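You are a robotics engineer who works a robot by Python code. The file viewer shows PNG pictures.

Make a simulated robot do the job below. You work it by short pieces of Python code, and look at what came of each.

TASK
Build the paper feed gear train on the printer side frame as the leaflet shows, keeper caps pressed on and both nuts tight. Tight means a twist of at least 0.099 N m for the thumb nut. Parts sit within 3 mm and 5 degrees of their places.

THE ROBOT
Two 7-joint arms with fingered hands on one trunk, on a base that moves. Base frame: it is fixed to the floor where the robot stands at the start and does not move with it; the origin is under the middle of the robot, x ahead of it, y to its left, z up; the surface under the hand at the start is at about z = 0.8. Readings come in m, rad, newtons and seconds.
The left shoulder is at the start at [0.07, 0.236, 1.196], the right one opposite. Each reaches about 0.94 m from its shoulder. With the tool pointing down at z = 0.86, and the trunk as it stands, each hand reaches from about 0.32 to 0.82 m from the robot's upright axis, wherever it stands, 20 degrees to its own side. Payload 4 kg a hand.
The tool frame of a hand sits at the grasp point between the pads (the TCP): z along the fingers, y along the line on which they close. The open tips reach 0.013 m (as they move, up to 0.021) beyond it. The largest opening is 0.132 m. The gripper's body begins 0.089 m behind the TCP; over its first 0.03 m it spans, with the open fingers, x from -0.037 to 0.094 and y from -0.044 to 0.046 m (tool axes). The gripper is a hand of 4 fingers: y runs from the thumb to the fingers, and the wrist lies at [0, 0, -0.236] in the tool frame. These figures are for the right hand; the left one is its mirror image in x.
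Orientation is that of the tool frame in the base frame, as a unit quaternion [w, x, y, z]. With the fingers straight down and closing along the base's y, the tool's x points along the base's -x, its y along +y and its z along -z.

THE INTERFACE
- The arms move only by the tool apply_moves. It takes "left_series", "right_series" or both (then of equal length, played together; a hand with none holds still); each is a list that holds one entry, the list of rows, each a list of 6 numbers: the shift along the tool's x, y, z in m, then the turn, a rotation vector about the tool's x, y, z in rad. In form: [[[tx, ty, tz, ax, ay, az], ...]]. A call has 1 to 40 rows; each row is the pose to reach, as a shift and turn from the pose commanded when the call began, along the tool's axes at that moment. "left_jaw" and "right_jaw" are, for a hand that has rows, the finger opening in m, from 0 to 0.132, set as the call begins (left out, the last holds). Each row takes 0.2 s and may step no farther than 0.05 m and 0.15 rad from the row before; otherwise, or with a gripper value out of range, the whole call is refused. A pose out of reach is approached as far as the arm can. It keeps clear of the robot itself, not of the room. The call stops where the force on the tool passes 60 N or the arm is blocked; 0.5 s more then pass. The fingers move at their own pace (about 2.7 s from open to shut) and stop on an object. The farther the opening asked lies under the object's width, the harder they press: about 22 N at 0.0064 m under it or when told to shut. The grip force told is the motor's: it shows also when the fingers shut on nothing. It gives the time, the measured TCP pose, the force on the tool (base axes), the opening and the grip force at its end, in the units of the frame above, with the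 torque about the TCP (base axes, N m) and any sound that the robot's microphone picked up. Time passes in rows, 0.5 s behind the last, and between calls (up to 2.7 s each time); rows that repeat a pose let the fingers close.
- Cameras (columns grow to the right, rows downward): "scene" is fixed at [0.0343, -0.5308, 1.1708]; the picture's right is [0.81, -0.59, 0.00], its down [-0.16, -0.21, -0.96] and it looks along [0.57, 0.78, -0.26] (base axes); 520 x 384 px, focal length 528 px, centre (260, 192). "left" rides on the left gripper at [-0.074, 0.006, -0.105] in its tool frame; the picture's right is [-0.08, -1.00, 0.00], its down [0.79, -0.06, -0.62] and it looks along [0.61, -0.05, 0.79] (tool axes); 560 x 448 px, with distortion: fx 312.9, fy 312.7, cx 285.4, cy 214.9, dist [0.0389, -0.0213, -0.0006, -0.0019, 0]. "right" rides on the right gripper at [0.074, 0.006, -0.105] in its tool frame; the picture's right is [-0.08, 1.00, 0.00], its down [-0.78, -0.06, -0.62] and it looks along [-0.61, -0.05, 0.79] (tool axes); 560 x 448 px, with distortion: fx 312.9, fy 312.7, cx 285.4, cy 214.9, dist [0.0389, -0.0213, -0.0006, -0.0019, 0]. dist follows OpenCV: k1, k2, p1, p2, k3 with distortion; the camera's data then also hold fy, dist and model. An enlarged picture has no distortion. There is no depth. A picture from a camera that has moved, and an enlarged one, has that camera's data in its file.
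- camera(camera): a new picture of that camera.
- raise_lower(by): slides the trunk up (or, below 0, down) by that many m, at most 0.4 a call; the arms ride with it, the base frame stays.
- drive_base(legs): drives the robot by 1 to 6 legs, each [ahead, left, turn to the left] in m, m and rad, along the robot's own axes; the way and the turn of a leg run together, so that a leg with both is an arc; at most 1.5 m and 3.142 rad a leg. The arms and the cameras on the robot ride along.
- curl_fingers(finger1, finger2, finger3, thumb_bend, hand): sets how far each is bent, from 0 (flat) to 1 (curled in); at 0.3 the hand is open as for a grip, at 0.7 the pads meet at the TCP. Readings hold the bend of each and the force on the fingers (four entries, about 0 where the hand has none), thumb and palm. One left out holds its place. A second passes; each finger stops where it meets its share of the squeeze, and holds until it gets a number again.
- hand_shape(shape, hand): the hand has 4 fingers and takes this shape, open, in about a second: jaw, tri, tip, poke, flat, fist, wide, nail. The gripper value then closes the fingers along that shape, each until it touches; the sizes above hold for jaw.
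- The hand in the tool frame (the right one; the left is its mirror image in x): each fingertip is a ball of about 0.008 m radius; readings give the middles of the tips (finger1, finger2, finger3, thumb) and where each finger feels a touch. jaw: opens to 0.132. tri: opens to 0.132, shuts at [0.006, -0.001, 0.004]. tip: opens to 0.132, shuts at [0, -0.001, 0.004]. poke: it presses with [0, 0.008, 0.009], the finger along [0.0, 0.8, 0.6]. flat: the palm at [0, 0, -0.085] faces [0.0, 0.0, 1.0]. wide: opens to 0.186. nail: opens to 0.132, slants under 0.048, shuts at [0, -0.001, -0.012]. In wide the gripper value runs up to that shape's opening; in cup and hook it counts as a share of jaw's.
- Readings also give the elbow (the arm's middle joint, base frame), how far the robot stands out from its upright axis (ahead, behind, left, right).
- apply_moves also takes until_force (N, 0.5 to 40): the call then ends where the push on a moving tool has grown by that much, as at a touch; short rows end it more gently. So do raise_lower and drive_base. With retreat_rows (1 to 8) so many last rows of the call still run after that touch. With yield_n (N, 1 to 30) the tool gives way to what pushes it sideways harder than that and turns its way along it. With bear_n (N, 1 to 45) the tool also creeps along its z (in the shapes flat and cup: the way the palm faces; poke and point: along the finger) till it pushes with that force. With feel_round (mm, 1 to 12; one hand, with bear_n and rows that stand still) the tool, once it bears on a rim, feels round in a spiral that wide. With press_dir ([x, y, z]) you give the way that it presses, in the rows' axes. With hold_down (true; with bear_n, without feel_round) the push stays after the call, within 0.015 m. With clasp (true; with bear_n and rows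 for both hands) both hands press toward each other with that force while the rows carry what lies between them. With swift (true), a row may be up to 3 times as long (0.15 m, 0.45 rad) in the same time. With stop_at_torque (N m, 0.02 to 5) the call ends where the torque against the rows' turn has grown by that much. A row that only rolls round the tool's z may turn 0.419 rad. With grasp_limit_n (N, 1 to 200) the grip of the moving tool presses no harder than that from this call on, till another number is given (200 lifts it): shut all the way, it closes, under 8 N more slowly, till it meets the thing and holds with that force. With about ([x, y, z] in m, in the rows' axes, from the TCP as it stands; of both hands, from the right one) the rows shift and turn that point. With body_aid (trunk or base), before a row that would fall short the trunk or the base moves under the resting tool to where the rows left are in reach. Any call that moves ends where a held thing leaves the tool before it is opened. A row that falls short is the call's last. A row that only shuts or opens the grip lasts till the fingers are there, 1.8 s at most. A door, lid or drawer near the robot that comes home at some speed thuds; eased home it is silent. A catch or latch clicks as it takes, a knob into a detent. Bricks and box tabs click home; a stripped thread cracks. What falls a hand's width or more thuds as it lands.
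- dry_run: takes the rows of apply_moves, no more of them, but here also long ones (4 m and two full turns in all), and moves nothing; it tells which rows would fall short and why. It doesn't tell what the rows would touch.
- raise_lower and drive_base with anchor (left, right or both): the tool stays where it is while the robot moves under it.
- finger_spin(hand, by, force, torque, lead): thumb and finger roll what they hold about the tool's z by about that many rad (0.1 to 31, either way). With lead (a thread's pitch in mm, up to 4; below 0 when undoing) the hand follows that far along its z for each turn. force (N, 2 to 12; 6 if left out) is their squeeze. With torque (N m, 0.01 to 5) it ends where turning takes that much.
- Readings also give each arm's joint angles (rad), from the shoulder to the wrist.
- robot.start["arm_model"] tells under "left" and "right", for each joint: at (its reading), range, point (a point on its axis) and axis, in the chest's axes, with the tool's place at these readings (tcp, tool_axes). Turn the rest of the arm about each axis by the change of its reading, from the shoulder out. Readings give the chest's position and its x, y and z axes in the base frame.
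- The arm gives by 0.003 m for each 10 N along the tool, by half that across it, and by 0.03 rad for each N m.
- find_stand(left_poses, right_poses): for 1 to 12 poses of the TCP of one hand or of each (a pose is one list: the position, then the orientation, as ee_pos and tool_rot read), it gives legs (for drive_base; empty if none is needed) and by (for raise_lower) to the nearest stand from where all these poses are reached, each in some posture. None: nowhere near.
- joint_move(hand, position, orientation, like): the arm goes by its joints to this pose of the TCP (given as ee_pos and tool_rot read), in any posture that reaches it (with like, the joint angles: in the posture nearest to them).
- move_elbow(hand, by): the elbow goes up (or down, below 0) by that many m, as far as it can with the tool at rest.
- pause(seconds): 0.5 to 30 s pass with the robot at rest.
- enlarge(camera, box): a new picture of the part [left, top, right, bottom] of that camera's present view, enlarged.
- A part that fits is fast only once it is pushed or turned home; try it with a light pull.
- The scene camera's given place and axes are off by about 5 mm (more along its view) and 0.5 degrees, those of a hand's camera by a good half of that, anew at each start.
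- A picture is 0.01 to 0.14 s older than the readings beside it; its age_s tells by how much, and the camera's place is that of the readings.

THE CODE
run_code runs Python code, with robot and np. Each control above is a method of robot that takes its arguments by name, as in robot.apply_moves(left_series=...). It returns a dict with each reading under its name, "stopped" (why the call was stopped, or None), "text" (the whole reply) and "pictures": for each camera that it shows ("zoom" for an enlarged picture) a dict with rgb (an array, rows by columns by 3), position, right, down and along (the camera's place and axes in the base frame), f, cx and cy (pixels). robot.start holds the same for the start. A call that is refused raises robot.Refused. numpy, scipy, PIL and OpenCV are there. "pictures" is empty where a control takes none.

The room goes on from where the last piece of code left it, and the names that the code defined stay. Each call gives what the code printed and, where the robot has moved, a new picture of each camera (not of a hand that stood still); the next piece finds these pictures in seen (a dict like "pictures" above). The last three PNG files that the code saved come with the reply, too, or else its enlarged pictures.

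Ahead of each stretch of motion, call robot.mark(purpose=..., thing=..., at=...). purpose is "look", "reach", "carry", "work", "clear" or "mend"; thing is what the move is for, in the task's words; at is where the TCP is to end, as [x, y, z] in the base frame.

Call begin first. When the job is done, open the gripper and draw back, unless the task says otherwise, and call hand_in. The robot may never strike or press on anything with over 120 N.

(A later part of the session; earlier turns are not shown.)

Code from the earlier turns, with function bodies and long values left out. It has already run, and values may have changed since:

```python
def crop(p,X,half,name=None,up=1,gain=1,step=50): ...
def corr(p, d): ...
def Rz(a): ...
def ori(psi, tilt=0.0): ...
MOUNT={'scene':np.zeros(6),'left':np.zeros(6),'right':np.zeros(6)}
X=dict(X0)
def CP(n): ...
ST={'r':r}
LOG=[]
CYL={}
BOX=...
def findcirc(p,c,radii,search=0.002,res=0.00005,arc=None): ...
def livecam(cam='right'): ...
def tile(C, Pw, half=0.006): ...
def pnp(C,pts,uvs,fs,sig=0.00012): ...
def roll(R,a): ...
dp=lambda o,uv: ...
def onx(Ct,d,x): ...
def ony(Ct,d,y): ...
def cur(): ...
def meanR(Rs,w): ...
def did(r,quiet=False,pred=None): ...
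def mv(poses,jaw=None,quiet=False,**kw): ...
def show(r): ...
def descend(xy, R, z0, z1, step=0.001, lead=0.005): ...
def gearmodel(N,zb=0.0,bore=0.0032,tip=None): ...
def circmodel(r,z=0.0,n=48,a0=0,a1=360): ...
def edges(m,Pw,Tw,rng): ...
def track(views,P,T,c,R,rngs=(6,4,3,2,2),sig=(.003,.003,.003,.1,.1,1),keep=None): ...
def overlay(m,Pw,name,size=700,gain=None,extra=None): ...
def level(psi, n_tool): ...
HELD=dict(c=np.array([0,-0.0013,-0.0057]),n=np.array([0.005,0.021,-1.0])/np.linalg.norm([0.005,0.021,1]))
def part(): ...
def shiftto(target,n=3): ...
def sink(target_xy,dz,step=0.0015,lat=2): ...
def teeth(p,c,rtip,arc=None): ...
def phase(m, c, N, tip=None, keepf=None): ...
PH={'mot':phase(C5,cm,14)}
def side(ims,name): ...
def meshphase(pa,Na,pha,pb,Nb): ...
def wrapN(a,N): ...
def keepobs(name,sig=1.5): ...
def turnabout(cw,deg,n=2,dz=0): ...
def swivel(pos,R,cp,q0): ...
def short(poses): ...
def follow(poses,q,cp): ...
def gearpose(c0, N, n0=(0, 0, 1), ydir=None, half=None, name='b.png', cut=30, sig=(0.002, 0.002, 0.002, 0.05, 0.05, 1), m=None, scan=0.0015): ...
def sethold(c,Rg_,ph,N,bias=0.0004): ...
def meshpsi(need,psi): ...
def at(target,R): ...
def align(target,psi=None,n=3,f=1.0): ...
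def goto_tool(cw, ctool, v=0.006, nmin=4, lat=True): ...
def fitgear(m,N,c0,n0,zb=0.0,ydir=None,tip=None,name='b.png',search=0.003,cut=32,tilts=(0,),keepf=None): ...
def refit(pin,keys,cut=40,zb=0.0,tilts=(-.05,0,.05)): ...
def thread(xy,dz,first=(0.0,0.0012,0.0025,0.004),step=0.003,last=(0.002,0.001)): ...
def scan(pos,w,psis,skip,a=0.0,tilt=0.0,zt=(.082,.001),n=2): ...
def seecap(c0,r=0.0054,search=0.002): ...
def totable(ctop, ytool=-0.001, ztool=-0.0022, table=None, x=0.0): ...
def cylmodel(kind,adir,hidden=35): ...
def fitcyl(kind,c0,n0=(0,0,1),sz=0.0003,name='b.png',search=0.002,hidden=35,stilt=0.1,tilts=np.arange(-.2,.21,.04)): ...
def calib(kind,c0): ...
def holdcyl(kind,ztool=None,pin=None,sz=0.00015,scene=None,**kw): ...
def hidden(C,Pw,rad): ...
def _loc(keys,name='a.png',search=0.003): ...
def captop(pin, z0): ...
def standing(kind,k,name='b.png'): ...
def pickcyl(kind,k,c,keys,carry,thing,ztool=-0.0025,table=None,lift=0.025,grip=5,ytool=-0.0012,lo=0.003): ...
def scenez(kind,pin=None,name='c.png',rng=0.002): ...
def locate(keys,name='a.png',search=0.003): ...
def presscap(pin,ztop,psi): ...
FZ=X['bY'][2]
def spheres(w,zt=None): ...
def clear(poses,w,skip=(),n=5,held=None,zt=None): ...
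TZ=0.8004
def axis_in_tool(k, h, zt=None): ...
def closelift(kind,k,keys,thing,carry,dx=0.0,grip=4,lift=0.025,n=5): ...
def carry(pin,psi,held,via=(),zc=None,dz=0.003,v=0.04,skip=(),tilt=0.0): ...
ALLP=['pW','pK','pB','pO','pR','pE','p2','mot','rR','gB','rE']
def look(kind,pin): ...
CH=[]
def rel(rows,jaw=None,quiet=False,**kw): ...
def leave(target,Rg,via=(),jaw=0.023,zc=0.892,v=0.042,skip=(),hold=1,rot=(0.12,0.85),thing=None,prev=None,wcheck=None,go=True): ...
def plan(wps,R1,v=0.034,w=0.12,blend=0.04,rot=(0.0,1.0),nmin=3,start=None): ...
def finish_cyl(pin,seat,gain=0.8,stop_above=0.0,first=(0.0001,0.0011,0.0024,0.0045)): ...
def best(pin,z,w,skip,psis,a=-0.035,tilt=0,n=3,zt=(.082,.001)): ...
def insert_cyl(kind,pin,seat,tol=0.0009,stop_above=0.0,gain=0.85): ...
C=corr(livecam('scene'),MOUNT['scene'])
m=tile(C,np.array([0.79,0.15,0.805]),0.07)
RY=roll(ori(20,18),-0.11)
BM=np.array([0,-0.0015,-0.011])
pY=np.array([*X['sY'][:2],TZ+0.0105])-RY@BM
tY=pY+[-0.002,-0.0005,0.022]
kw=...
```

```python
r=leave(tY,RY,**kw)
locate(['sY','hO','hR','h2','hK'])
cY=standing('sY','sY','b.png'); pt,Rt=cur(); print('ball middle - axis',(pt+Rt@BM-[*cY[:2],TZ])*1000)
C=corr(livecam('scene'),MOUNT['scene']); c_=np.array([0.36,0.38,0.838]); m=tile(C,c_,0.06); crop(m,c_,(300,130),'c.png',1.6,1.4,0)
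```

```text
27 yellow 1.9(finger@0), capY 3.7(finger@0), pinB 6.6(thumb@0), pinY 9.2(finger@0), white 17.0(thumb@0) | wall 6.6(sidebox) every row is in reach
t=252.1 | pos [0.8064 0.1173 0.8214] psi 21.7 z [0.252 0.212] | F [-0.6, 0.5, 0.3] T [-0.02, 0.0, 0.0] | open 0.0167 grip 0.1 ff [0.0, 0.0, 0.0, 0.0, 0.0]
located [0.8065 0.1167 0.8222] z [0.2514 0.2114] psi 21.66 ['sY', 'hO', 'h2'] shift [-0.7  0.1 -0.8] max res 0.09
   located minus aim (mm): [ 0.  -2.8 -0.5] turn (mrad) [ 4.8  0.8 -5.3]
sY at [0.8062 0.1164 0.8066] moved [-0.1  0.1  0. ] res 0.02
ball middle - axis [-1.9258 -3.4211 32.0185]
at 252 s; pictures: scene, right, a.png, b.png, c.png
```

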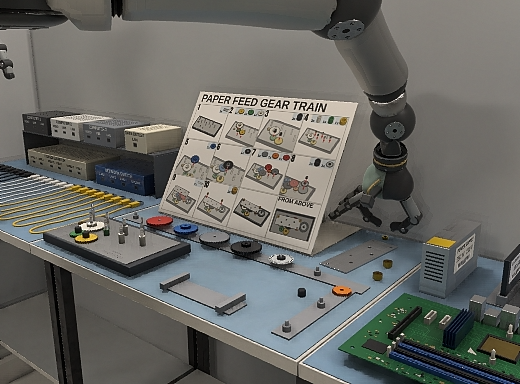

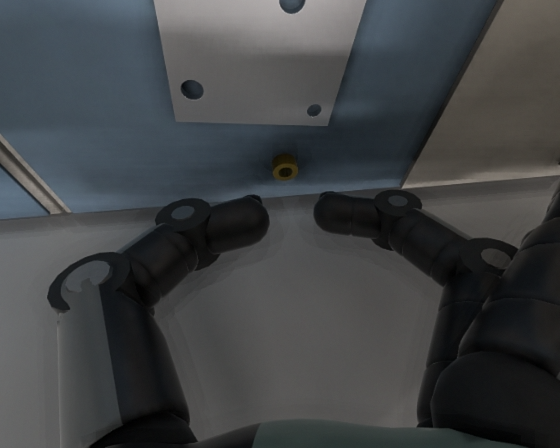

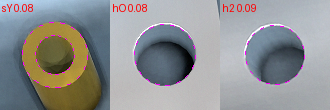

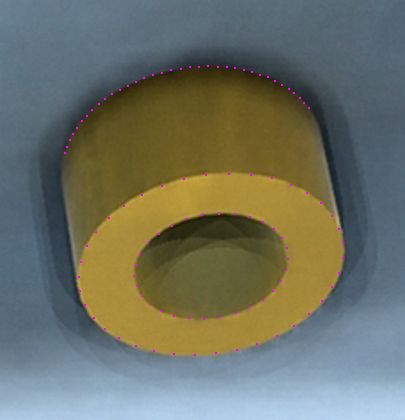

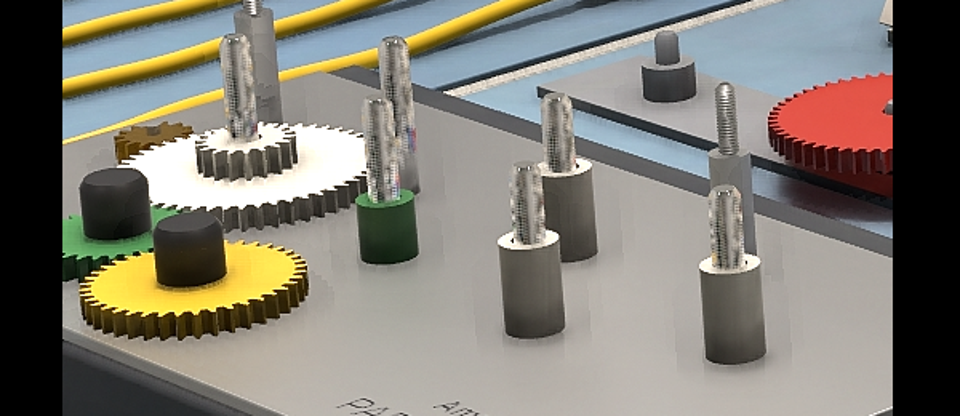

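```python
pl=goto_tool([*cY[:2],TZ+0.0135],BM,v=0.006); p1_,R1_=pl[-1]
way=pl+[(p1_-[0,0,z],R1_) for z in (0.001,0.002,0.003,0.004,0.005,0.006)]
r=mv(way,jaw=0.0205,until_force=2.0)
locate(['sY','hO','hR','h2'])
cY=standing('sY','sY','b.png'); pt,Rt=cur(); print('ball middle - axis',(pt+Rt@BM-[*cY[:2],TZ])*1000, 'in tool', Rt.T@(np.array([*cY[:2],(pt+Rt@BM)[2]])-pt))
C=corr(livecam('scene'),MOUNT['scene']); m=tile(C,cY,0.03); crop(m,cY,(200,120),'c.png',2.0,1.6,0)
```

```text
t=254.8 | pos [0.808  0.122  0.8004] psi 21.7 z [0.25  0.212] | F [-0.3, 1.2, 0.7] T [-0.06, -0.02, -0.01] | open 0.02 grip 0.0 ff [0.0, 0.1, 0.0, 0.0, 1.2]
    ['right_touch: [-, -, -, [0.0064, -0.0216, -0.0037]]', "stopped in row 11 (right hand): the force on the tool changed by as much as was asked; the commanded pose now lies on the row's line, as far along as the tool got"]
located [0.8079 0.12   0.8007] z [0.2511 0.2109] psi 21.63 ['sY', 'hO', 'hR', 'h2'] shift [-1.3  0.1 -1. ] max res 0.10
sY at [0.8062 0.1164 0.8066] moved [-0.1  0.1  0. ] res 0.06
ball middle - axis [-0.5053 -0.1237 10.5148] in tool [-0.0005 -0.0016 -0.0108]
at 255 s; pictures: scene, right, a.png, b.png, c.png
```

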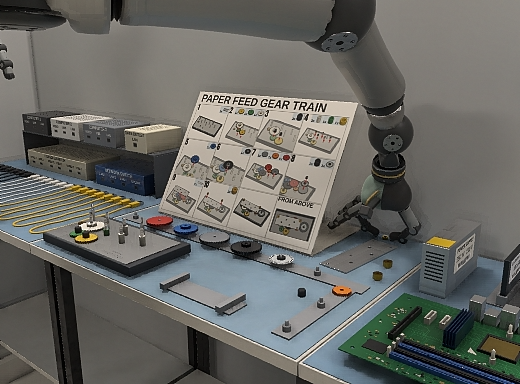

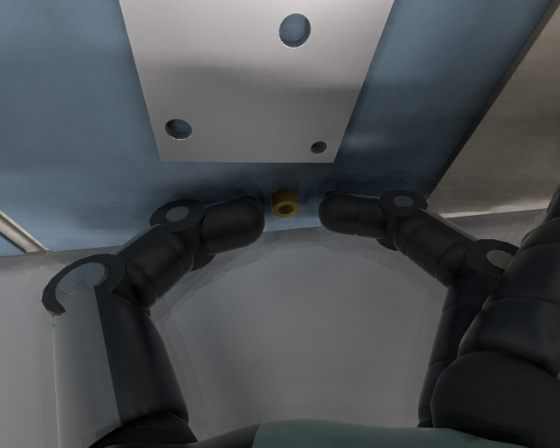

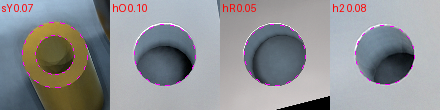

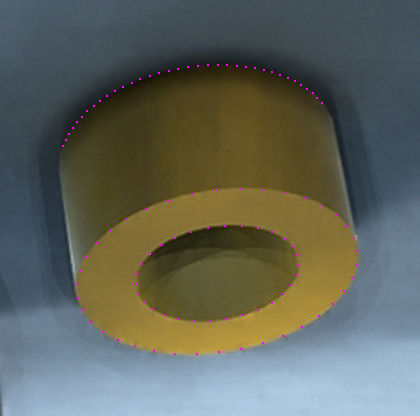

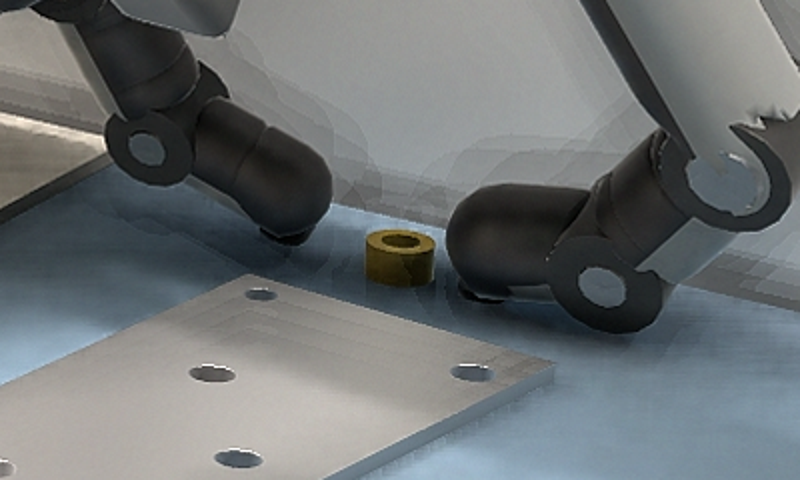

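```python
pt,Rt=cur(); zt0=Rt.T@(cY-pt)
d=Rt.T@np.array([0.0003,0.0001,-0.0007])
r=rel([[*d,0,0,0]]*3,jaw=0.0,grasp_limit_n=5)
if 0.001<r['right_opening']<0.013:
    robot.mark(purpose='carry',thing='yellow spacer',at=[float(X['pB'][0]),float(X['pB'][1]),0.832])
    p,R=cur(); r=mv([(p+np.array([-0.003,-0.002,0.02])*z,R) for z in (0.08,0.28,0.56,0.84,1)])
    locate(['hO','hR','h2','hK']); HELD.update(top=zt0,n=Rt.T@[0,0,1.]); holdcyl('sY',sz=0.0005,search=0.003)
pt,Rt=cur(); C=corr(livecam('scene'),MOUNT['scene']); m=tile(C,pt,0.03); crop(m,pt,(200,120),'c.png',2.0,1.6,0)
```

```text
t=256.4 | pos [0.8074 0.1213 0.8007] psi 21.7 z [0.25  0.214] | F [-0.3, 1.0, 2.0] T [0.15, 0.09, -0.01] | open 0.0052 grip 5.6 ff [2.0, 2.9, 0.1, 0.0, 2.8]
    ['right_mean force: [-0.02, -0.03, 2.49]', 'right_touch: [[0.0247, 0.0941, -0.0007], [-0.0007, 0.003, -0.0055], -, [-0.0002, -0.0071, -0.0059]]']
t=257.8 | pos [0.805  0.1197 0.8193] psi 21.7 z [0.25  0.212] | F [0.3, 0.3, -0.3] T [0.04, 0.01, -0.01] | open 0.0037 grip 2.7 ff [0.0, 2.3, 0.1, 0.1, 2.3]
    ['right_touch: [-, [0.0004, 0.0025, -0.0038], -, [-0.0001, -0.0077, -0.0041]]']
located [0.8043 0.1185 0.8192] z [0.2506 0.2113] psi 21.65 ['hO', 'hR', 'h2'] shift [-0.4  0.  -0.5] max res 0.11
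   located minus aim (mm): [-0.6 -0.  -1.1] turn (mrad) [-1.8 -0.5 -0.7]
held top [ 0.0004 -0.0022 -0.0058] mouth [ 0.0021 -0.0025 -0.    ] n [-0.2783  0.0504] world n [-0.0095 -0.0672] res 0.03
at 258 s; pictures: scene, right, a.png, b.png, c.png
```

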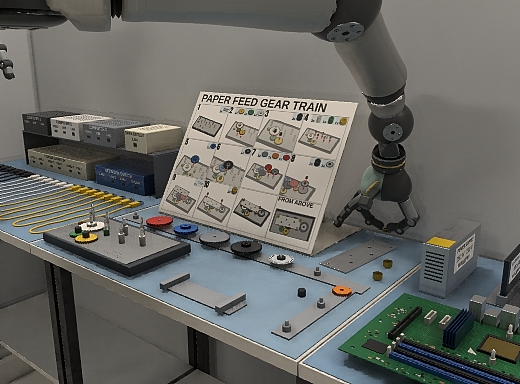

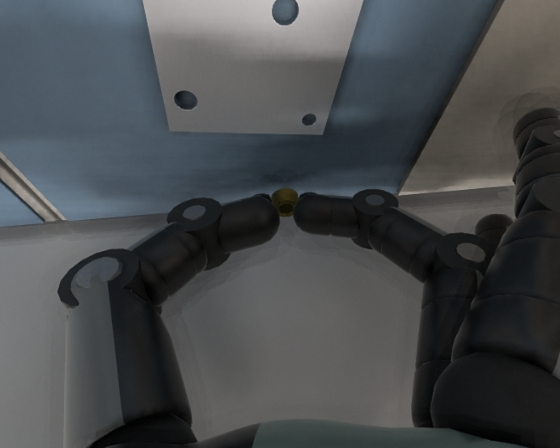

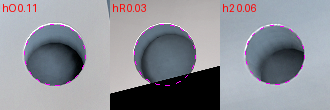

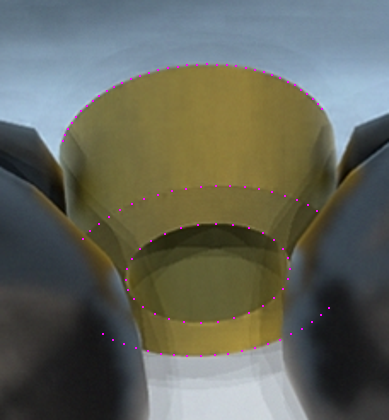

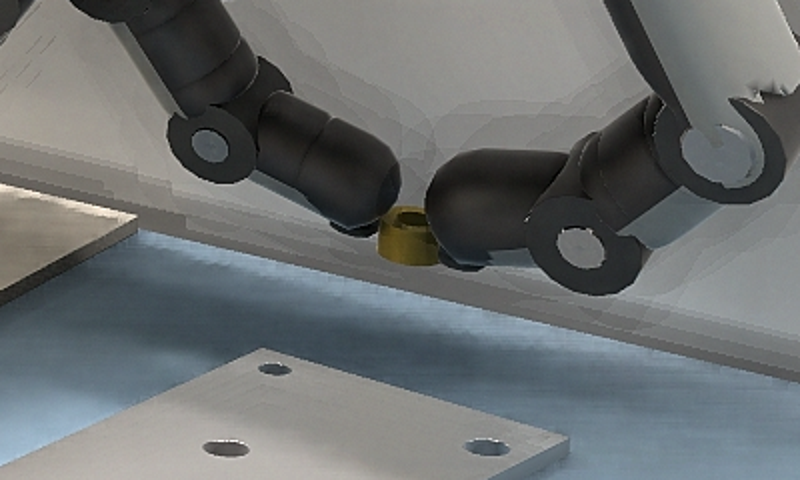

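```python
CYL.pop('sY',None)
def carry(pin,psi,held,via=(),zc=None,dz=0.003,v=0.04,skip=(),rot=(0.08,0.85)):
    Rp=level(psi,HELD['n']); hov=at(X[pin]+[0,0,dz],Rp); p,R=cur(); zc=zc or max(0.892,hov[2]+0.018)
    u=lambda a: a/np.linalg.norm(a)
    d0=u((np.array(via[0]) if len(via) else hov[:2])-p[:2]); d1=u(hov[:2]-(np.array(via[-1]) if len(via) else p[:2]))
    way=plan([np.r_[p[:2]+d0*0.015,zc]]+[np.array([x,y,zc]) for x,y in via]+[np.r_[hov[:2]-d1*0.008,zc],hov],Rp,v=v,w=0.13,rot=rot,blend=0.05)
    s=short(way); print(len(way),clear(way,ST['r']['right_opening'],held=held,zt=(.082,0.001),skip=['pin'+pin[1]]+list(skip)),s)
    return way if s.startswith('every') else None
for h in (0.012,0.02):
  for psi in (72,76,80,84,88):
    Rp=level(psi,HELD['n']); p=at([*X['pB'][:2],FZ+h],Rp); print(h,psi,clear([(p,Rp)],0.016,skip=['pinB'],zt=(.082,.001),n=3))
way=carry('pB',82,(0.0055,0.001),via=[(0.78,0.045),(0.68,0.003),(0.54,0.06),(0.44,0.27)],zc=0.888,rot=(0.25,0.9))
```

```text
0.012 72 frame 1.5(spare@0), pinW 2.2(finger@0), framebase 3.5(spare@0)
0.012 76 frame 1.5(spare@0), framebase 3.5(spare@0), pinW 4.4(finger@0)
0.012 80 frame 1.5(spare@0), framebase 3.5(spare@0), green 4.9(spare@0)
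0.012 84 frame 1.5(spare@0), framebase 3.5(spare@0), green 5.6(spare@0)
0.012 88 frame 1.5(spare@0), framebase 3.5(spare@0), yellow 5.5(spare@0)
0.02 72 pinW 3.4(finger@0), capG 9.2(spare@0), frame 9.5(spare@0)
0.02 76 pinW 5.0(finger@0), capG 8.9(spare@0), frame 9.5(spare@0)
0.02 80 pinW 6.6(finger@0), green 9.4(spare@0), frame 9.5(spare@0)
0.02 84 pinW 8.3(finger@0), frame 9.5(spare@0), green 9.9(spare@0)
0.02 88 frame 9.5(spare@0), pinW 10.0(finger@0), yellow 11.0(spare@0)
25 stand 13.6(spare@0), pinW 16.4(finger@24), capG 19.8(spare@24), leaflet 21.8(spare@4), green 22.7(spare@24) | wall 9.6(sidebox) every row is in reach
at 258 s; pictures: scene
```

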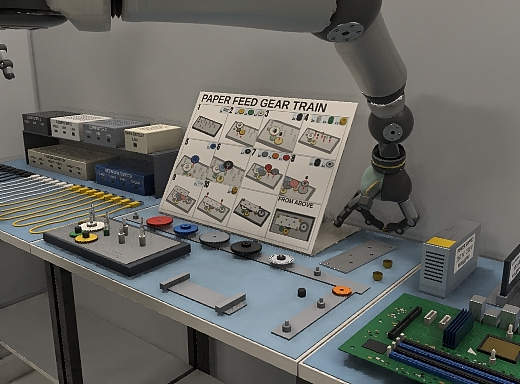

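```python
way=carry('pB',86,(0.0055,0.001),via=[(0.78,0.045),(0.68,0.003),(0.54,0.06),(0.44,0.27)],zc=0.888,rot=(0.25,0.9),dz=0.0035)
if way:
    r=mv(way)
    ALLP[:]=['pW','pK','pB','pR','p2','mot','rR','gW','p1']
    look('sY','pB')
```

```text
25 stand 13.6(spare@0), pinW 17.5(finger@24), capG 21.0(spare@24), leaflet 21.8(spare@4), stud2 22.9(held@19) | wall 9.6(sidebox) every row is in reach
t=263.7 | pos [0.3628 0.4387 0.8597] psi 86.6 z [-0.033  0.276] | F [-0.2, -0.1, 0.6] T [-0.03, -0.01, 0.0] | open 0.0038 grip 3.2 ff [0.0, 2.1, 0.0, 0.0, 2.2]
    ['right_touch: [-, [0.0004, 0.0032, -0.0037], -, [0.0002, -0.0079, -0.0031]]']
located [0.3631 0.4388 0.8599] z [-0.0321  0.2773] psi 86.63 ['pK', 'pR', 'rR', 'p1'] shift [ 0.   0.2 -0.2] max res 0.08
   located minus aim (mm): [ 0.4  0.1 -1.5] turn (mrad) [-3.9  0.1  4. ]
held top [ 0.0004 -0.0024 -0.0058] mouth [ 0.0018 -0.0027  0.0001] n [-0.235   0.0549] world n [-0.007  -0.0406] res 0.01 ('mouth - pin', array([0.65, 0.4 , 2.01]))
along the ray -0.4 mm top [ 0.0002 -0.0024 -0.0054] ('mouth - pin', array([0.68, 0.71, 1.77]))
at 264 s; pictures: scene, right, a.png, b.png, c.png
```

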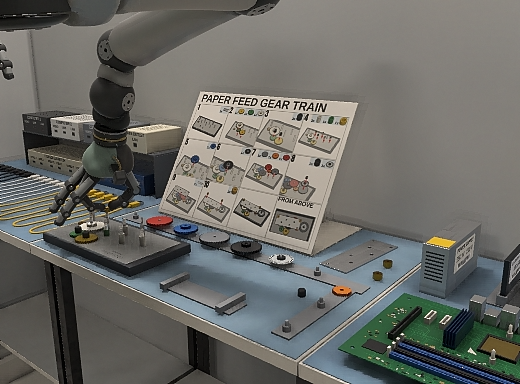

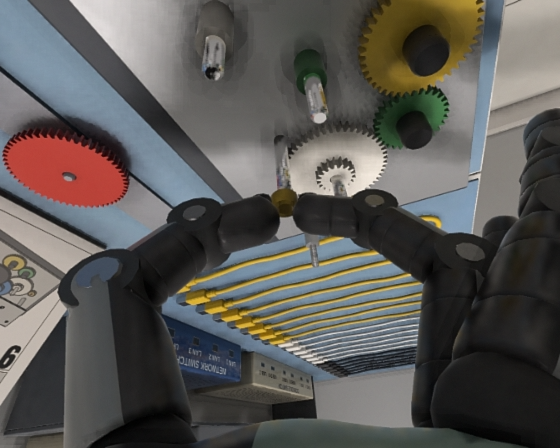

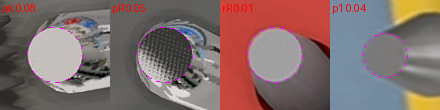

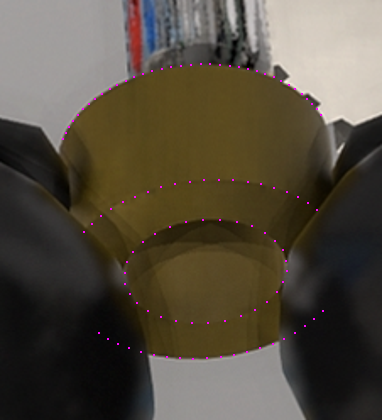

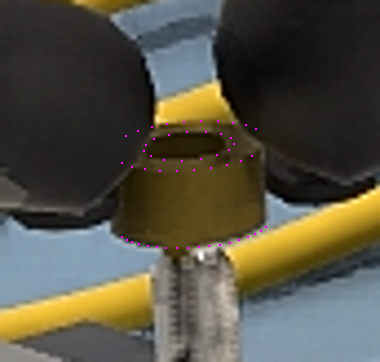

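```python
finish_cyl('pB',FZ,gain=0.8,stop_above=0.015,first=(0.0004,0.0016,0.003,0.005))
```

```text
t=266.1 | pos [0.3631 0.4375 0.842 ] psi 86.6 z [-0.032  0.277] | F [-0.7, -0.3, 1.2] T [0.0, -0.03, -0.02] | open 0.0037 grip 2.7 ff [0.0, 2.9, 0.0, 0.0, 2.0]
    ['right_touch: [-, [-0.0012, 0.003, -0.0045], -, [-0.0015, -0.0079, -0.0047]]']
located [0.3629 0.4379 0.8416] z [-0.0325  0.277 ] psi 86.66 ['pK', 'pR', 'rR', 'p1'] shift [ 0.1  0.7 -0.6] max res 0.09
   located minus aim (mm): [ 0.3 -0.3  1.1] turn (mrad) [-0.4  0.2  0.6]
mouth - pin [  0.5  -0.2 -16.5] above seat 16.1
at 266 s; pictures: scene, right, a.png, c.png
```

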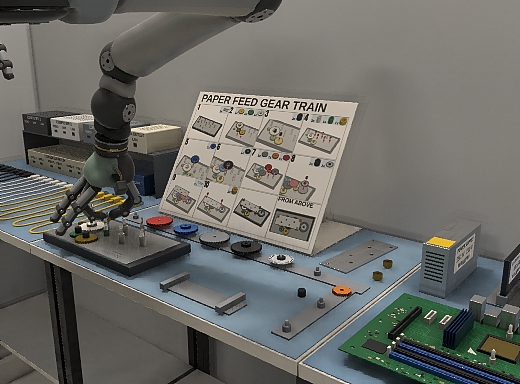

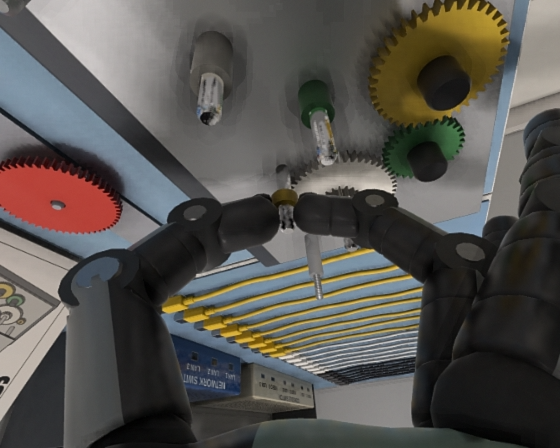

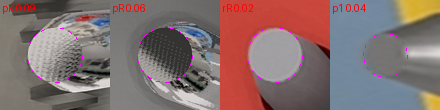

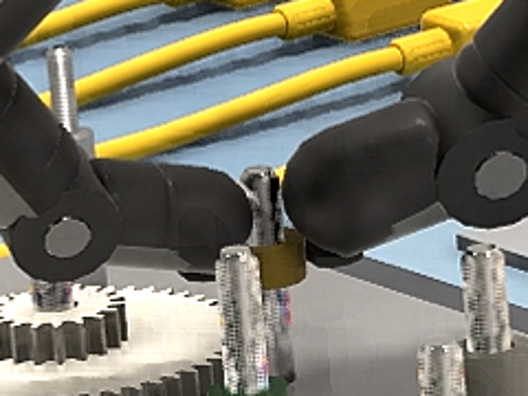

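```python
CYL['spB']=[X['pB'][0],X['pB'][1],0.0055,FZ+0.006]
def best2(xy,z,w,skip,psis,a=-0.035,tilt=0,n=3,zt=(.082,.001),tool=(0,-0.0015,-0.0025)):
    for psi in psis:
        R=roll(ori(psi,tilt),a); p=np.array([*xy[:2],z])-R@np.array(tool)
        print('  %d:'%psi,clear([(p,R)],w,skip=skip,zt=zt,n=n))
print({k:X[k] for k in ('gB','gK','rE','rR','rN','gO','c3')})
print('place blue'); best2(X['pB'],FZ+0.011,0.028,['pinB','spB'],range(70,135,5))
print('pick blue'); best2(X['gB'],0.816,0.031,['blue','blueS','peggB'],range(70,135,10))
```

```text
{'gB': array([0.5001, 0.3694, 0.8224]), 'gK': array([0.5414, 0.215 , 0.8223]), 'rE': array([0.5207, 0.2922, 0.8181]), 'rR': array([0.4793, 0.4466, 0.8182]), 'rN': array([0.5622, 0.138 , 0.8182]), 'gO': array([ 0.5677, -0.0058,  0.8082]), 'c3': array([0.5151, 0.0275, 0.812 ])}
place blue
  70: pinW -1.2(finger@0), whiteS 0.2(finger@0), frame 2.5(spare@0)
  75: whiteS 1.1(finger@0), pinW 1.3(finger@0), frame 2.5(spare@0)
  80: whiteS 2.2(finger@0), frame 2.5(spare@0), pinW 3.9(finger@0)
  85: frame 2.5(spare@0), whiteS 3.6(finger@0), framebase 4.5(spare@0)
  90: frame 2.5(spare@0), yellow 3.5(spare@0), framebase 4.5(spare@0)
  95: yellow -0.4(spare@0), frame 2.5(spare@0), capY 3.7(spare@0)
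  100: yellow -2.4(spare@0), capY -0.1(spare@0), frame 2.5(spare@0)
  105: yellow -2.6(spare@0), capY -2.0(spare@0), frame 2.5(spare@0)
  110: yellow -2.6(spare@0), capY -1.6(spare@0), frame 2.5(spare@0)
  115: yellow -2.6(spare@0), capY 1.0(spare@0), frame 2.5(spare@0)
  120: yellow -1.2(spare@0), frame 2.5(spare@0), framebase 4.5(spare@0)
  125: yellow 0.6(spare@0), frame 2.5(spare@0), framebase 4.5(spare@0)
  130: yellow -2.1(spare@0), frame 2.5(spare@0), capY 2.9(spare@0)
pick blue
  70: framebase -15.1(spare@0), frame -13.5(spare@0), spR 4.9(spare@0)
  80: frame -17.1(spare@0), framebase -15.1(spare@0), post2 -3.7(spare@0)
  90: frame -17.1(spare@0), framebase -15.1(spare@0), post2 -6.1(spare@0)
  100: frame -17.0(spare@0), framebase -15.1(spare@0), spR 5.6(spare@0)
  110: frame -16.9(spare@0), framebase -15.1(spare@0), post2 -6.3(spare@0)
  120: frame -17.1(spare@0), framebase -15.1(spare@0), post2 -3.6(spare@0)
  130: frame -17.1(spare@0), framebase -15.1(spare@0), strip1 11.0(thumb@0)
at 266 s; pictures: none, as the robot has not moved
```

```python
print('pick blue'); best2(X['gB'],0.816,0.031,['blue','blueS','peggB'],list(range(-30,70,10))+list(range(140,250,10)),zt=None)
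print('pick blue sag'); best2(X['gB'],0.816,0.031,['blue','blueS','peggB'],list(range(-20,60,10))+list(range(150,230,10)))
print('place blue'); best2(X['pB'],FZ+0.013,0.028,['pinB','spB','frame','framebase'],list(range(-20,70,10))+list(range(135,230,10)))
```

```text
pick blue
  -30: leaflet -12.3(spare@0), strip1 11.3(thumb@0), stand 16.0(spare@0)
  -20: leaflet -10.5(spare@0), red 10.5(spare@0), strip1 10.7(thumb@0)
  -10: leaflet 1.1(spare@0), red 3.2(spare@0), grey 7.9(thumb@0)
  0: red 2.8(spare@0), grey 5.1(thumb@0), pegrR 9.7(spare@0)
  10: red 2.8(spare@0), grey 4.0(thumb@0), strip1 10.5(thumb@0)
  20: red 2.8(spare@0), grey 4.0(thumb@0), strip1 10.5(thumb@0)
  30: framebase 2.7(spare@0), red 2.8(spare@0), grey 5.1(thumb@0)
  40: framebase -2.9(spare@0), red 3.2(spare@0), frame 4.5(spare@0)
  50: frame -4.9(spare@0), framebase -2.9(spare@0), red 10.4(spare@0)
  60: frame -4.9(spare@0), framebase -2.9(spare@0), strip1 10.5(thumb@0)
  140: frame -4.9(spare@0), framebase -2.9(spare@0), strip1 10.6(thumb@0)
  150: frame -4.9(spare@0), framebase -2.9(spare@0), strip1 10.5(thumb@0)
  160: frame -4.6(spare@0), framebase -2.9(spare@0), grey 9.4(spare@0)
  170: framebase -2.9(spare@0), grey 3.1(spare@0), frame 10.2(spare@0)
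  180: grey 2.8(spare@0), framebase 6.4(spare@0), red 8.1(thumb@0)
  190: grey 2.8(spare@0), red 6.4(thumb@0), strip1 10.5(thumb@0)
  200: grey 2.8(spare@0), red 6.4(thumb@0), strip1 10.5(thumb@0)
  210: grey 2.8(spare@0), red 8.1(thumb@0), strip1 10.5(thumb@0)
  220: leaflet -1.3(spare@0), grey 3.1(spare@0), strip1 10.5(thumb@0)
  230: leaflet -9.5(spare@0), grey 9.3(spare@0), strip1 10.8(thumb@0)
  240: leaflet -13.5(spare@0), strip1 11.5(thumb@0), stand 16.0(spare@0)
pick blue sag
  -20: leaflet -10.5(spare@0), red -6.7(spare@0), stand 3.8(spare@0)
  -10: red -9.4(spare@0), pegrR -1.2(spare@0), leaflet 1.1(spare@0)
  0: red -9.4(spare@0), pegrR -8.4(spare@0), strip1 4.1(spare@0)
  10: red -9.4(spare@0), pegrR 2.6(spare@0), grey 4.0(thumb@0)
  20: red -9.4(spare@0), pegrR 2.7(spare@0), grey 4.0(thumb@0)
  30: red -9.4(spare@0), pegrR -8.4(spare@0), framebase 2.7(spare@0)
  40: red -9.4(spare@0), framebase -6.1(spare@0), pegrR -1.3(spare@0)
  50: framebase -15.1(spare@0), red -6.9(spare@0), frame -4.9(spare@0)
  150: framebase -15.1(spare@0), frame -7.4(spare@0), grey 2.1(spare@0)
  160: framebase -15.1(spare@0), grey -9.0(spare@0), frame -4.6(spare@0)
  170: grey -9.4(spare@0), framebase -6.4(spare@0), pegrE -1.3(spare@0)
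  180: grey -9.4(spare@0), pegrE -5.4(spare@0), strip1 4.1(spare@0)
  190: grey -9.4(spare@0), pegrE 2.6(spare@0), strip1 4.1(spare@0)
  200: grey -9.4(spare@0), pegrE 2.7(spare@0), strip1 4.5(spare@0)
  210: grey -9.4(spare@0), pegrE -5.4(spare@0), strip1 4.1(spare@0)
  220: grey -9.4(spare@0), pegrE -1.3(spare@0), leaflet -1.3(spare@0)
place blue
  -20: pinK -10.5(thumb@0), stud1 -0.6(spare@0), spK 1.3(thumb@0)
  -10: pinK -4.5(thumb@0), stud1 -3.6(spare@0), post1 2.0(spare@0)
  0: pinR 1.2(thumb@0), pinK 1.7(thumb@0), stud1 2.6(spare@0)
  10: pinR -2.7(thumb@0), stud1 1.2(finger@0), spR 1.8(thumb@0)
  20: pinR -1.5(thumb@0), stud1 0.1(spare@0), spR 2.4(thumb@0)
  30: stud1 -3.7(spare@0), pinW -0.8(finger@0), whiteS 2.2(finger@0)
  40: pinW -6.2(finger@0), whiteS 1.5(finger@0), stud1 1.8(spare@0)
  50: pinW -10.4(finger@0), whiteS 1.4(finger@0), white 7.4(finger@0)
  60: pinW -6.7(finger@0), whiteS 1.5(finger@0), white 7.4(finger@0)
  135: yellow -0.6(spare@0), pinK -0.1(finger@0), capY 0.6(spare@0)
  145: pinK -6.3(finger@0), yellow -0.6(spare@0), capY -0.0(spare@0)
  155: pinK -10.7(finger@0), spO -6.0(spare@0), pinO -3.5(spare@0)
  165: pinK -6.0(finger@0), pinO -4.6(spare@0), spO -4.1(spare@0)
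  175: pinK 0.2(finger@0), pinR 3.4(spare@0), post2 4.2(spare@0)
  185: post2 -7.0(spare@0), stud2 -5.7(spare@0), pinO -4.7(spare@0)
  195: spO -6.0(spare@0), pinO -3.4(spare@0), stud2 -0.9(spare@0)
  205: pinW 0.6(thumb@0), whiteS 1.5(thumb@0), pinR 3.4(finger@0)
  215: stud2 -7.5(spare@0), post2 -5.6(spare@0), pinW -4.9(thumb@0)
  225: pinW -10.4(thumb@0), post2 -1.2(spare@0), stud2 -0.6(spare@0)
at 266 s; pictures: none, as the robot has not moved
```

```python
gB=X['gB']; RB=roll(ori(18),-0.04)
tB=np.array([gB[0],gB[1],gB[2]+0.016])-RB@[0,-0.0015,-0.0025]
r=leave(tB,RB,via=[],jaw=0.032,zc=0.885,skip=['spB','pinB'],thing='blue gear',prev='yellow spacer',rot=(0.2,0.92),hold=2,go=False)
```

```text
21 pinW 9.1(finger@0), whiteS 11.3(finger@0), frame 13.8(spare@0), white 13.9(finger@0), capG 14.1(finger@0) every row is in reach
at 266 s; pictures: scene
```

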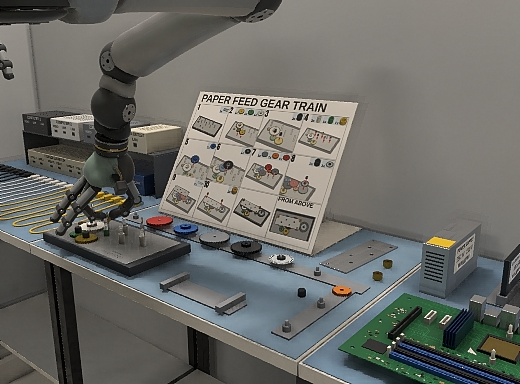

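```python
r=leave(tB,RB,via=[],jaw=0.032,zc=0.885,skip=['spB','pinB'],thing='blue gear',prev='yellow spacer',rot=(0.2,0.92),hold=2)
locate(['gB','rR','rE','gK','gW'])
m=tile(ST['C'],gB-[0,0,0.006],0.03); cB,RgB,e=fitgear(m,48,gB-[0,0,0.006],np.array([0,0,1.]),zb=0.006,ydir=None,search=0.002); print(cB,RgB[:,2],e)
C=corr(livecam('scene'),MOUNT['scene']); c_=np.array([0.35,0.445,0.835]); m=tile(C,c_,0.04); crop(m,c_,(240,130),'c.png',1.8,1.4,0)
```

```text
21 pinW 9.1(finger@0), whiteS 11.3(finger@0), frame 13.8(spare@0), white 13.9(finger@0), capG 14.1(finger@0) every row is in reach
t=272.1 | pos [0.4992 0.3698 0.8336] psi 17.7 z [-0.014  0.036] | F [0.1, 1.0, -1.3] T [0.02, 0.02, -0.02] | open 0.0309 grip 0.0 ff [0.0, 0.0, 0.0, 0.0, 0.0]
located [0.5001 0.3698 0.8347] z [-0.0137  0.0381] psi 17.75 ['gB', 'rR', 'rE'] shift [-0.5  0.7 -0. ] max res 0.14
   located minus aim (mm): [ 0.5 -1.1 -1.2] turn (mrad) [-0.   1.5 -4.2]
fit scores [1.19]
[0.5002 0.3695 0.8159] [-0.0021  0.0007  1.    ] 0.4602516599909239
at 272 s; pictures: scene, right, a.png, b.png, c.png
```

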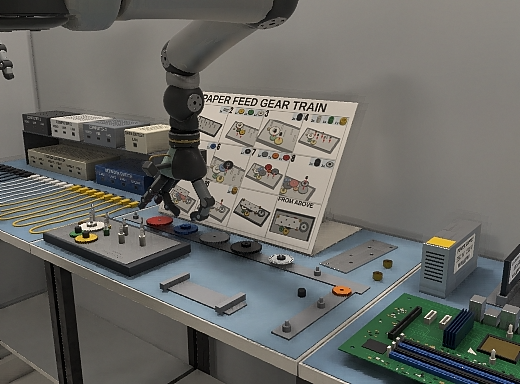

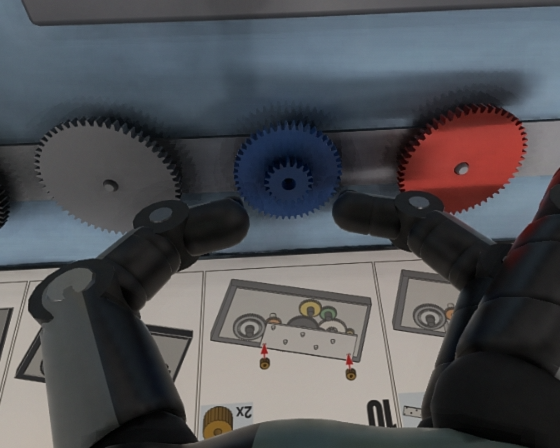

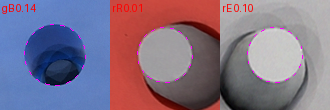

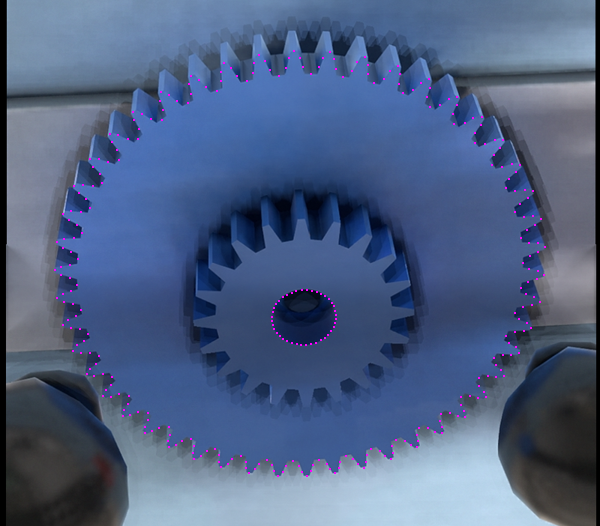

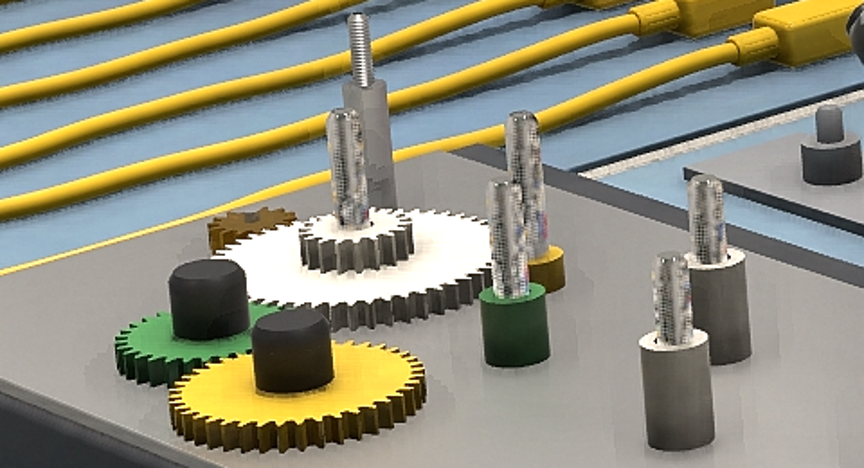

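```python
def scenephase(pin,z,N,name=None,rng=0.0006):
    C=corr(livecam('scene'),MOUNT['scene']); c=np.array([*X[pin][:2],z]); m=tile(C,c,(N/2+4)*1e-3)
    P,T,n=gearmodel(N); P,T=P[:n],T[:n]; best=None
    rt=C['right']; 
    for dx in np.arange(-rng,rng+1e-6,0.0002):
      for dz in np.arange(-rng,rng+1e-6,0.0002):
        for a in np.linspace(0,2*np.pi/N,16,endpoint=False):
            cc=c+rt*dx+[0,0,dz]; sc=np.sqrt(edges(m,cc+P@Rz(a).T,T@Rz(a).T,1)[4]).mean()
            if best is None or sc>best[0]: best=(sc,cc,a,dx,dz)
    sc,cc,a,dx,dz=best; a=phase(m,cc,N)
    print(pin,'phase %.2f deg of %.2f'%(np.degrees(a),360/N),'dx %.1f dz %.1f'%(dx*1000,dz*1000))
    im=overlay(m,cc+P@Rz(a).T,name,500); return a
PH['Wh']=scenephase('pW',FZ+0.011,18,'c.png')
m=tile(ST['C'],cB,0.03); phB=np.arctan2(RgB[1,0],RgB[0,0]); phBh=phase(m,cB+[0,0,0.0062],20)
print('blue wheel',np.degrees(phB)%7.5,'hub',np.degrees(phBh))
# far tips of the hub, for a check
P,T,n=gearmodel(20); overlay(tile(ST['C'],cB+[0,0,.006],0.014),cB+[0,0,0.0062]+P[:n]@Rz(phBh).T,'b.png',420)
```

```text
pW phase 12.22 deg of 20.00 dx 0.4 dz -0.4
blue wheel 7.490662703234157 hub 14.999999999999998
at 272 s; pictures: c.png, b.png
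```

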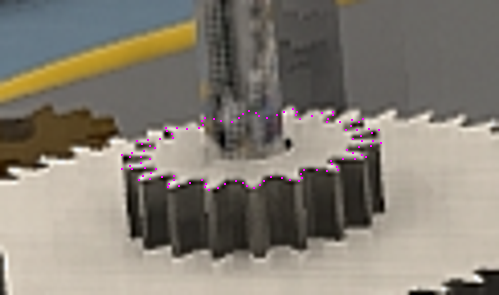

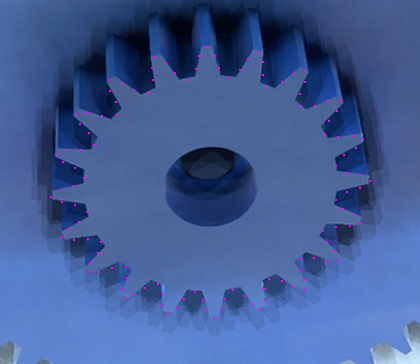

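```python
htop=np.array([cB[0],cB[1],0.8222])
way=goto_tool(htop,[0,-0.0012,-0.008],v=0.006)
print(clear(way,0.031,skip=['blue','blueS','peggB'],zt=None))
r=mv(way,until_force=2.0)
locate(['gB','rR','rE','gK'])
pt,Rt=cur(); m=tile(ST['C'],htop,0.01); c,q=findcirc(m,htop,0.0032,0.002); print('hub top in tool',Rt.T@(c-pt))
```

```text
red 4.1(spare@5), grey 4.3(thumb@5), strip1 11.1(thumb@5), pegrR 15.2(spare@5), pegrE 19.6(thumb@5)
t=273.6 | pos [0.4997 0.3719 0.814 ] psi 17.8 z [-0.014  0.036] | F [-0.1, -0.3, -0.3] T [0.0, 0.01, -0.01] | open 0.0309 grip 0.0 ff [0.0, 0.1, 0.0, 0.1, 0.1]
located [0.5001 0.371  0.8147] z [-0.0135  0.0379] psi 17.78 ['gB', 'rR', 'rE'] shift [-0.5  0.7 -0.4] max res 0.14
   located minus aim (mm): [0.3 0.  0.4] turn (mrad) [-0.2 -0.2  0.4]
hub top in tool [ 0.0005 -0.0011 -0.0076]
at 274 s; pictures: scene, right, a.png
```

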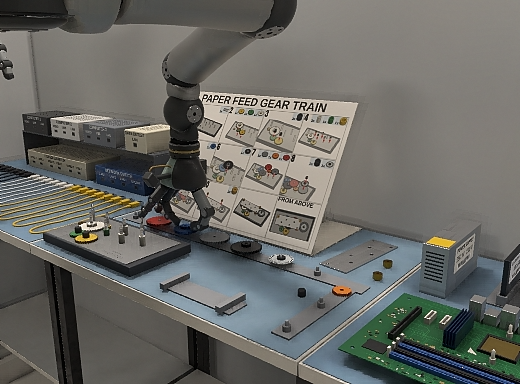

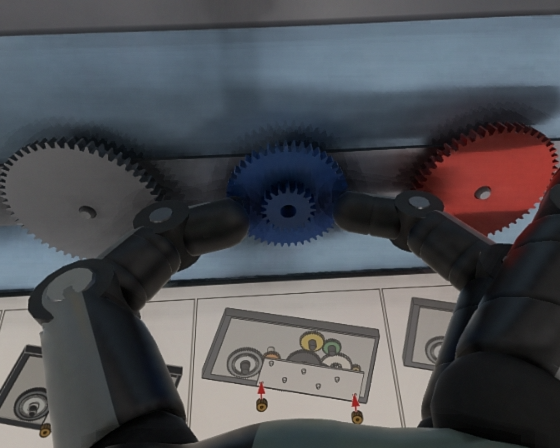

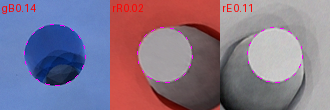

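```python
for c in CH:
    if c['kw'].get('grasp_limit_n',200)<200: 
        L=LOG[c['i']]; print(c['i'],len(c['rows']),c['kw'],'t',L.get('time'),'open',L['right_opening'],'grip',L.get('right_grip force'), 'next', LOG[c['i']+1]['right_opening'], LOG[c['i']+2]['right_opening'])
```

```text
75 5 {'grasp_limit_n': 4} t None open 0.0063 grip None next 0.0063 0.0062
82 5 {'grasp_limit_n': 4} t None open 0.009 grip None next 0.009 0.0089
91 4 {'grasp_limit_n': 5} t None open 0.0064 grip None next 0.0064 0.0067
98 3 {'grasp_limit_n': 5} t None open 0.0052 grip None next 0.0037 0.0038
at 274 s; pictures: none, as the robot has not moved
```

```python
print([k for k in LOG[-1].keys() if k.startswith('right') or not k.startswith('left')])
gk=[k for k in LOG[-1].keys() if k.startswith('right') and 'grip' in k][0]
for i,L in enumerate(LOG[:60]):
    if 'right_opening' in L and L[gk]>2: print(i,L['right_opening'],L[gk],L.get('right_touch'))
```

```text
['stopped', 'text', 'clock', 'right_ee_pos', 'right_tool_rot', 'right_contact_force', 'right_ft_torque', 'right_opening', 'right_gripper_force', 'right_shape', 'right_bend', 'right_finger forces', 'right_fingertips', 'right_joint angles', 'right_elbow', "right joints allow a turn about the tool's z of", 'trunk travel left (down, up)', 'robot x, y, heading', 'stands out', 'chest position', 'chest axes']
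6 0.0275 6.2 [None, [-0.0015, 0.0169, 0.0116], None, [0.0002, -0.0223, 0.0115]]
12 0.0312 5.2 [[0.022, 0.0954, 0.0002], [-0.0015, 0.0182, -0.004], [-0.0237, 0.0905, 0.0026], [0.0006, -0.0211, -0.004]]
13 0.0312 5.2 [None, [-0.0013, 0.0178, -0.0037], None, [0.0007, -0.0212, -0.0039]]
14 0.0312 4.5 [None, [-0.0015, 0.0178, -0.0043], None, [0.0002, -0.021, -0.0048]]
15 0.0312 4.8 [None, [-0.0009, 0.0177, -0.0041], None, [0.0003, -0.0209, -0.0043]]
16 0.0312 5.0 [None, [-0.0005, 0.0184, -0.0039], None, [-0.0004, -0.021, -0.0038]]
17 0.0312 4.9 [None, [-0.0018, 0.0186, -0.0036], None, [-0.0008, -0.0217, -0.0037]]
22 0.0214 4.8 [None, [-0.002, 0.0126, -0.0037], None, [-0.0007, -0.0171, -0.0041]]
23 0.0208 5.0 [None, [-0.0018, 0.0111, -0.0038], None, [-0.0002, -0.0166, -0.004]]
24 0.0208 5.1 [None, [-0.0017, 0.0118, -0.0038], None, [-0.0015, -0.0173, -0.0033]]
25 0.0208 4.6 [None, [-0.002, 0.0122, -0.0035], None, [0.0, -0.0173, -0.0027]]
26 0.0207 5.1 [None, [-0.002, 0.0113, -0.0039], None, [0.0, -0.0178, -0.0037]]
29 0.0106 4.9 [None, [-0.0012, 0.0066, -0.006], None, [0.0007, -0.0102, -0.007]]
30 0.0099 5.6 [None, [-0.0018, 0.0056, -0.0047], None, [0.001, -0.0103, -0.0043]]
31 0.0105 5.3 [None, [-0.0015, 0.0074, -0.0036], None, [0.0015, -0.0097, -0.0041]]
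32 0.0105 5.0 [None, [-0.0024, 0.0075, -0.0039], None, [0.0017, -0.0095, -0.0039]]
33 0.0112 4.9 [None, [0.0, 0.0063, -0.0035], None, [-0.0005, -0.0098, -0.0054]]
38 0.0062 5.4 [None, [-0.0004, 0.0056, 0.0081], None, [0.0003, -0.0059, 0.0053]]
41 0.0273 4.8 None
43 0.0079 5.2 [[0.0231, 0.0932, 0.003], [0.0001, 0.0036, -0.0112], [-0.0228, 0.0915, 0.003], [0.0002, -0.008, -0.0119]]
44 0.0079 5.5 [None, [-0.0002, 0.0037, -0.0115], None, [0.0, -0.0077, -0.0129]]
45 0.0079 5.3 [None, [-0.0001, 0.004, -0.0106], None, [-0.0013, -0.0079, -0.0123]]
46 0.0078 5.1 [None, [0.0004, 0.0036, -0.0106], None, [0.0003, -0.0083, -0.0125]]
48 0.0001 14.6 [None, None, None, [-0.0006, -0.0042, -0.0063]]
50 0.009 5.0 [None, [-0.0004, 0.0051, -0.0113], None, [0.0, -0.011, -0.0102]]
51 0.0086 4.8 [None, [-0.0002, 0.0052, -0.0108], None, [0.0002, -0.0086, -0.0129]]
52 0.0085 4.9 [None, [0.0002, 0.0053, -0.0115], None, [-0.0001, -0.008, -0.0116]]
55 0.0082 4.9 [[0.0228, 0.093, 0.0018], [-0.0007, 0.0035, -0.011], [-0.0224, 0.0926, 0.0022], [-0.0023, -0.0091, -0.0118]]
56 0.0077 3.4 [None, [-0.0009, 0.0034, -0.0099], None, [-0.0018, -0.0079, -0.0118]]
57 0.0077 2.7 [None, [-0.0011, 0.004, -0.0096], None, [-0.0023, -0.0071, -0.0126]]
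58 0.0077 2.7 [None, [-0.002, 0.0043, -0.0095], None, [-0.0024, -0.0081, -0.0119]]
59 0.0077 2.9 [None, [-0.0019, 0.0045, -0.0089], None, [-0.0018, -0.0077, -0.012]]
at 274 s; pictures: none, as the robot has not moved
```

```python
pt,Rt=cur(); HELD.update(c=Rt.T@(np.array([*cB[:2],0.816])-pt),n=Rt.T@[0,0,1.],N=48)
d=Rt@np.array([0.0003,0,0.0007])
r=mv([(pt+d,Rt)]*3,jaw=0.0,grasp_limit_n=5)
if 0.008<r['right_opening']<0.024:
    robot.mark(purpose='carry',thing='blue gear',at=[float(X['pB'][0]),float(X['pB'][1]),0.835])
    p,R=cur(); p=pt+d; R=Rt
    ST['est']=(p,R)
    r=mv([(p+[0,0,z*0.028],R) for z in (0.07,0.22,0.45,0.7,0.9,1)])
    for k in('blue','blueS'): CYL.pop(k,None)
    refit(None,['rR','rE','gK','gW'],zb=0.006)
```

```text
t=275.3 | pos [0.4983 0.3715 0.8145] psi 17.8 z [-0.014  0.04 ] | F [-0.3, -0.4, 1.4] T [-0.04, 0.02, 0.0] | open 0.013 grip 5.0 ff [0.0, 3.9, 0.0, 0.0, 3.8]
    ['right_mean force: [0.19, 0.06, 0.77]', 'right_touch: [-, [-0.0014, 0.0066, -0.0071], -, [-0.0023, -0.0111, -0.0081]]']
t=277.0 | pos [0.498  0.3717 0.842 ] psi 17.8 z [-0.014  0.04 ] | F [-0.5, -0.4, 0.2] T [-0.02, 0.03, 0.02] | open 0.0108 grip 5.4 ff [0.0, 4.3, 0.1, 0.0, 4.4]
    ['right_touch: [-, [-0.0031, 0.0069, -0.0038], -, [-0.0021, -0.0121, -0.0038]]']
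located [0.4987 0.3709 0.8412] z [-0.0138  0.04  ] psi 17.80 ['rR', 'rE'] shift [-0.1  0.4 -0.4] max res 0.05
   located minus aim (mm): [-1.  -0.1 -0.7] turn (mrad) [2.1 0.3 0.3]
fit scores [1.23, 1.23, 1.23]
held [-0.0014 -0.0028 -0.0001] n [-0.034  -0.0276 -0.999 ]
normal [ 0.0546 -0.0558] res 0.44
at 277 s; pictures: scene, right, a.png, b.png
```

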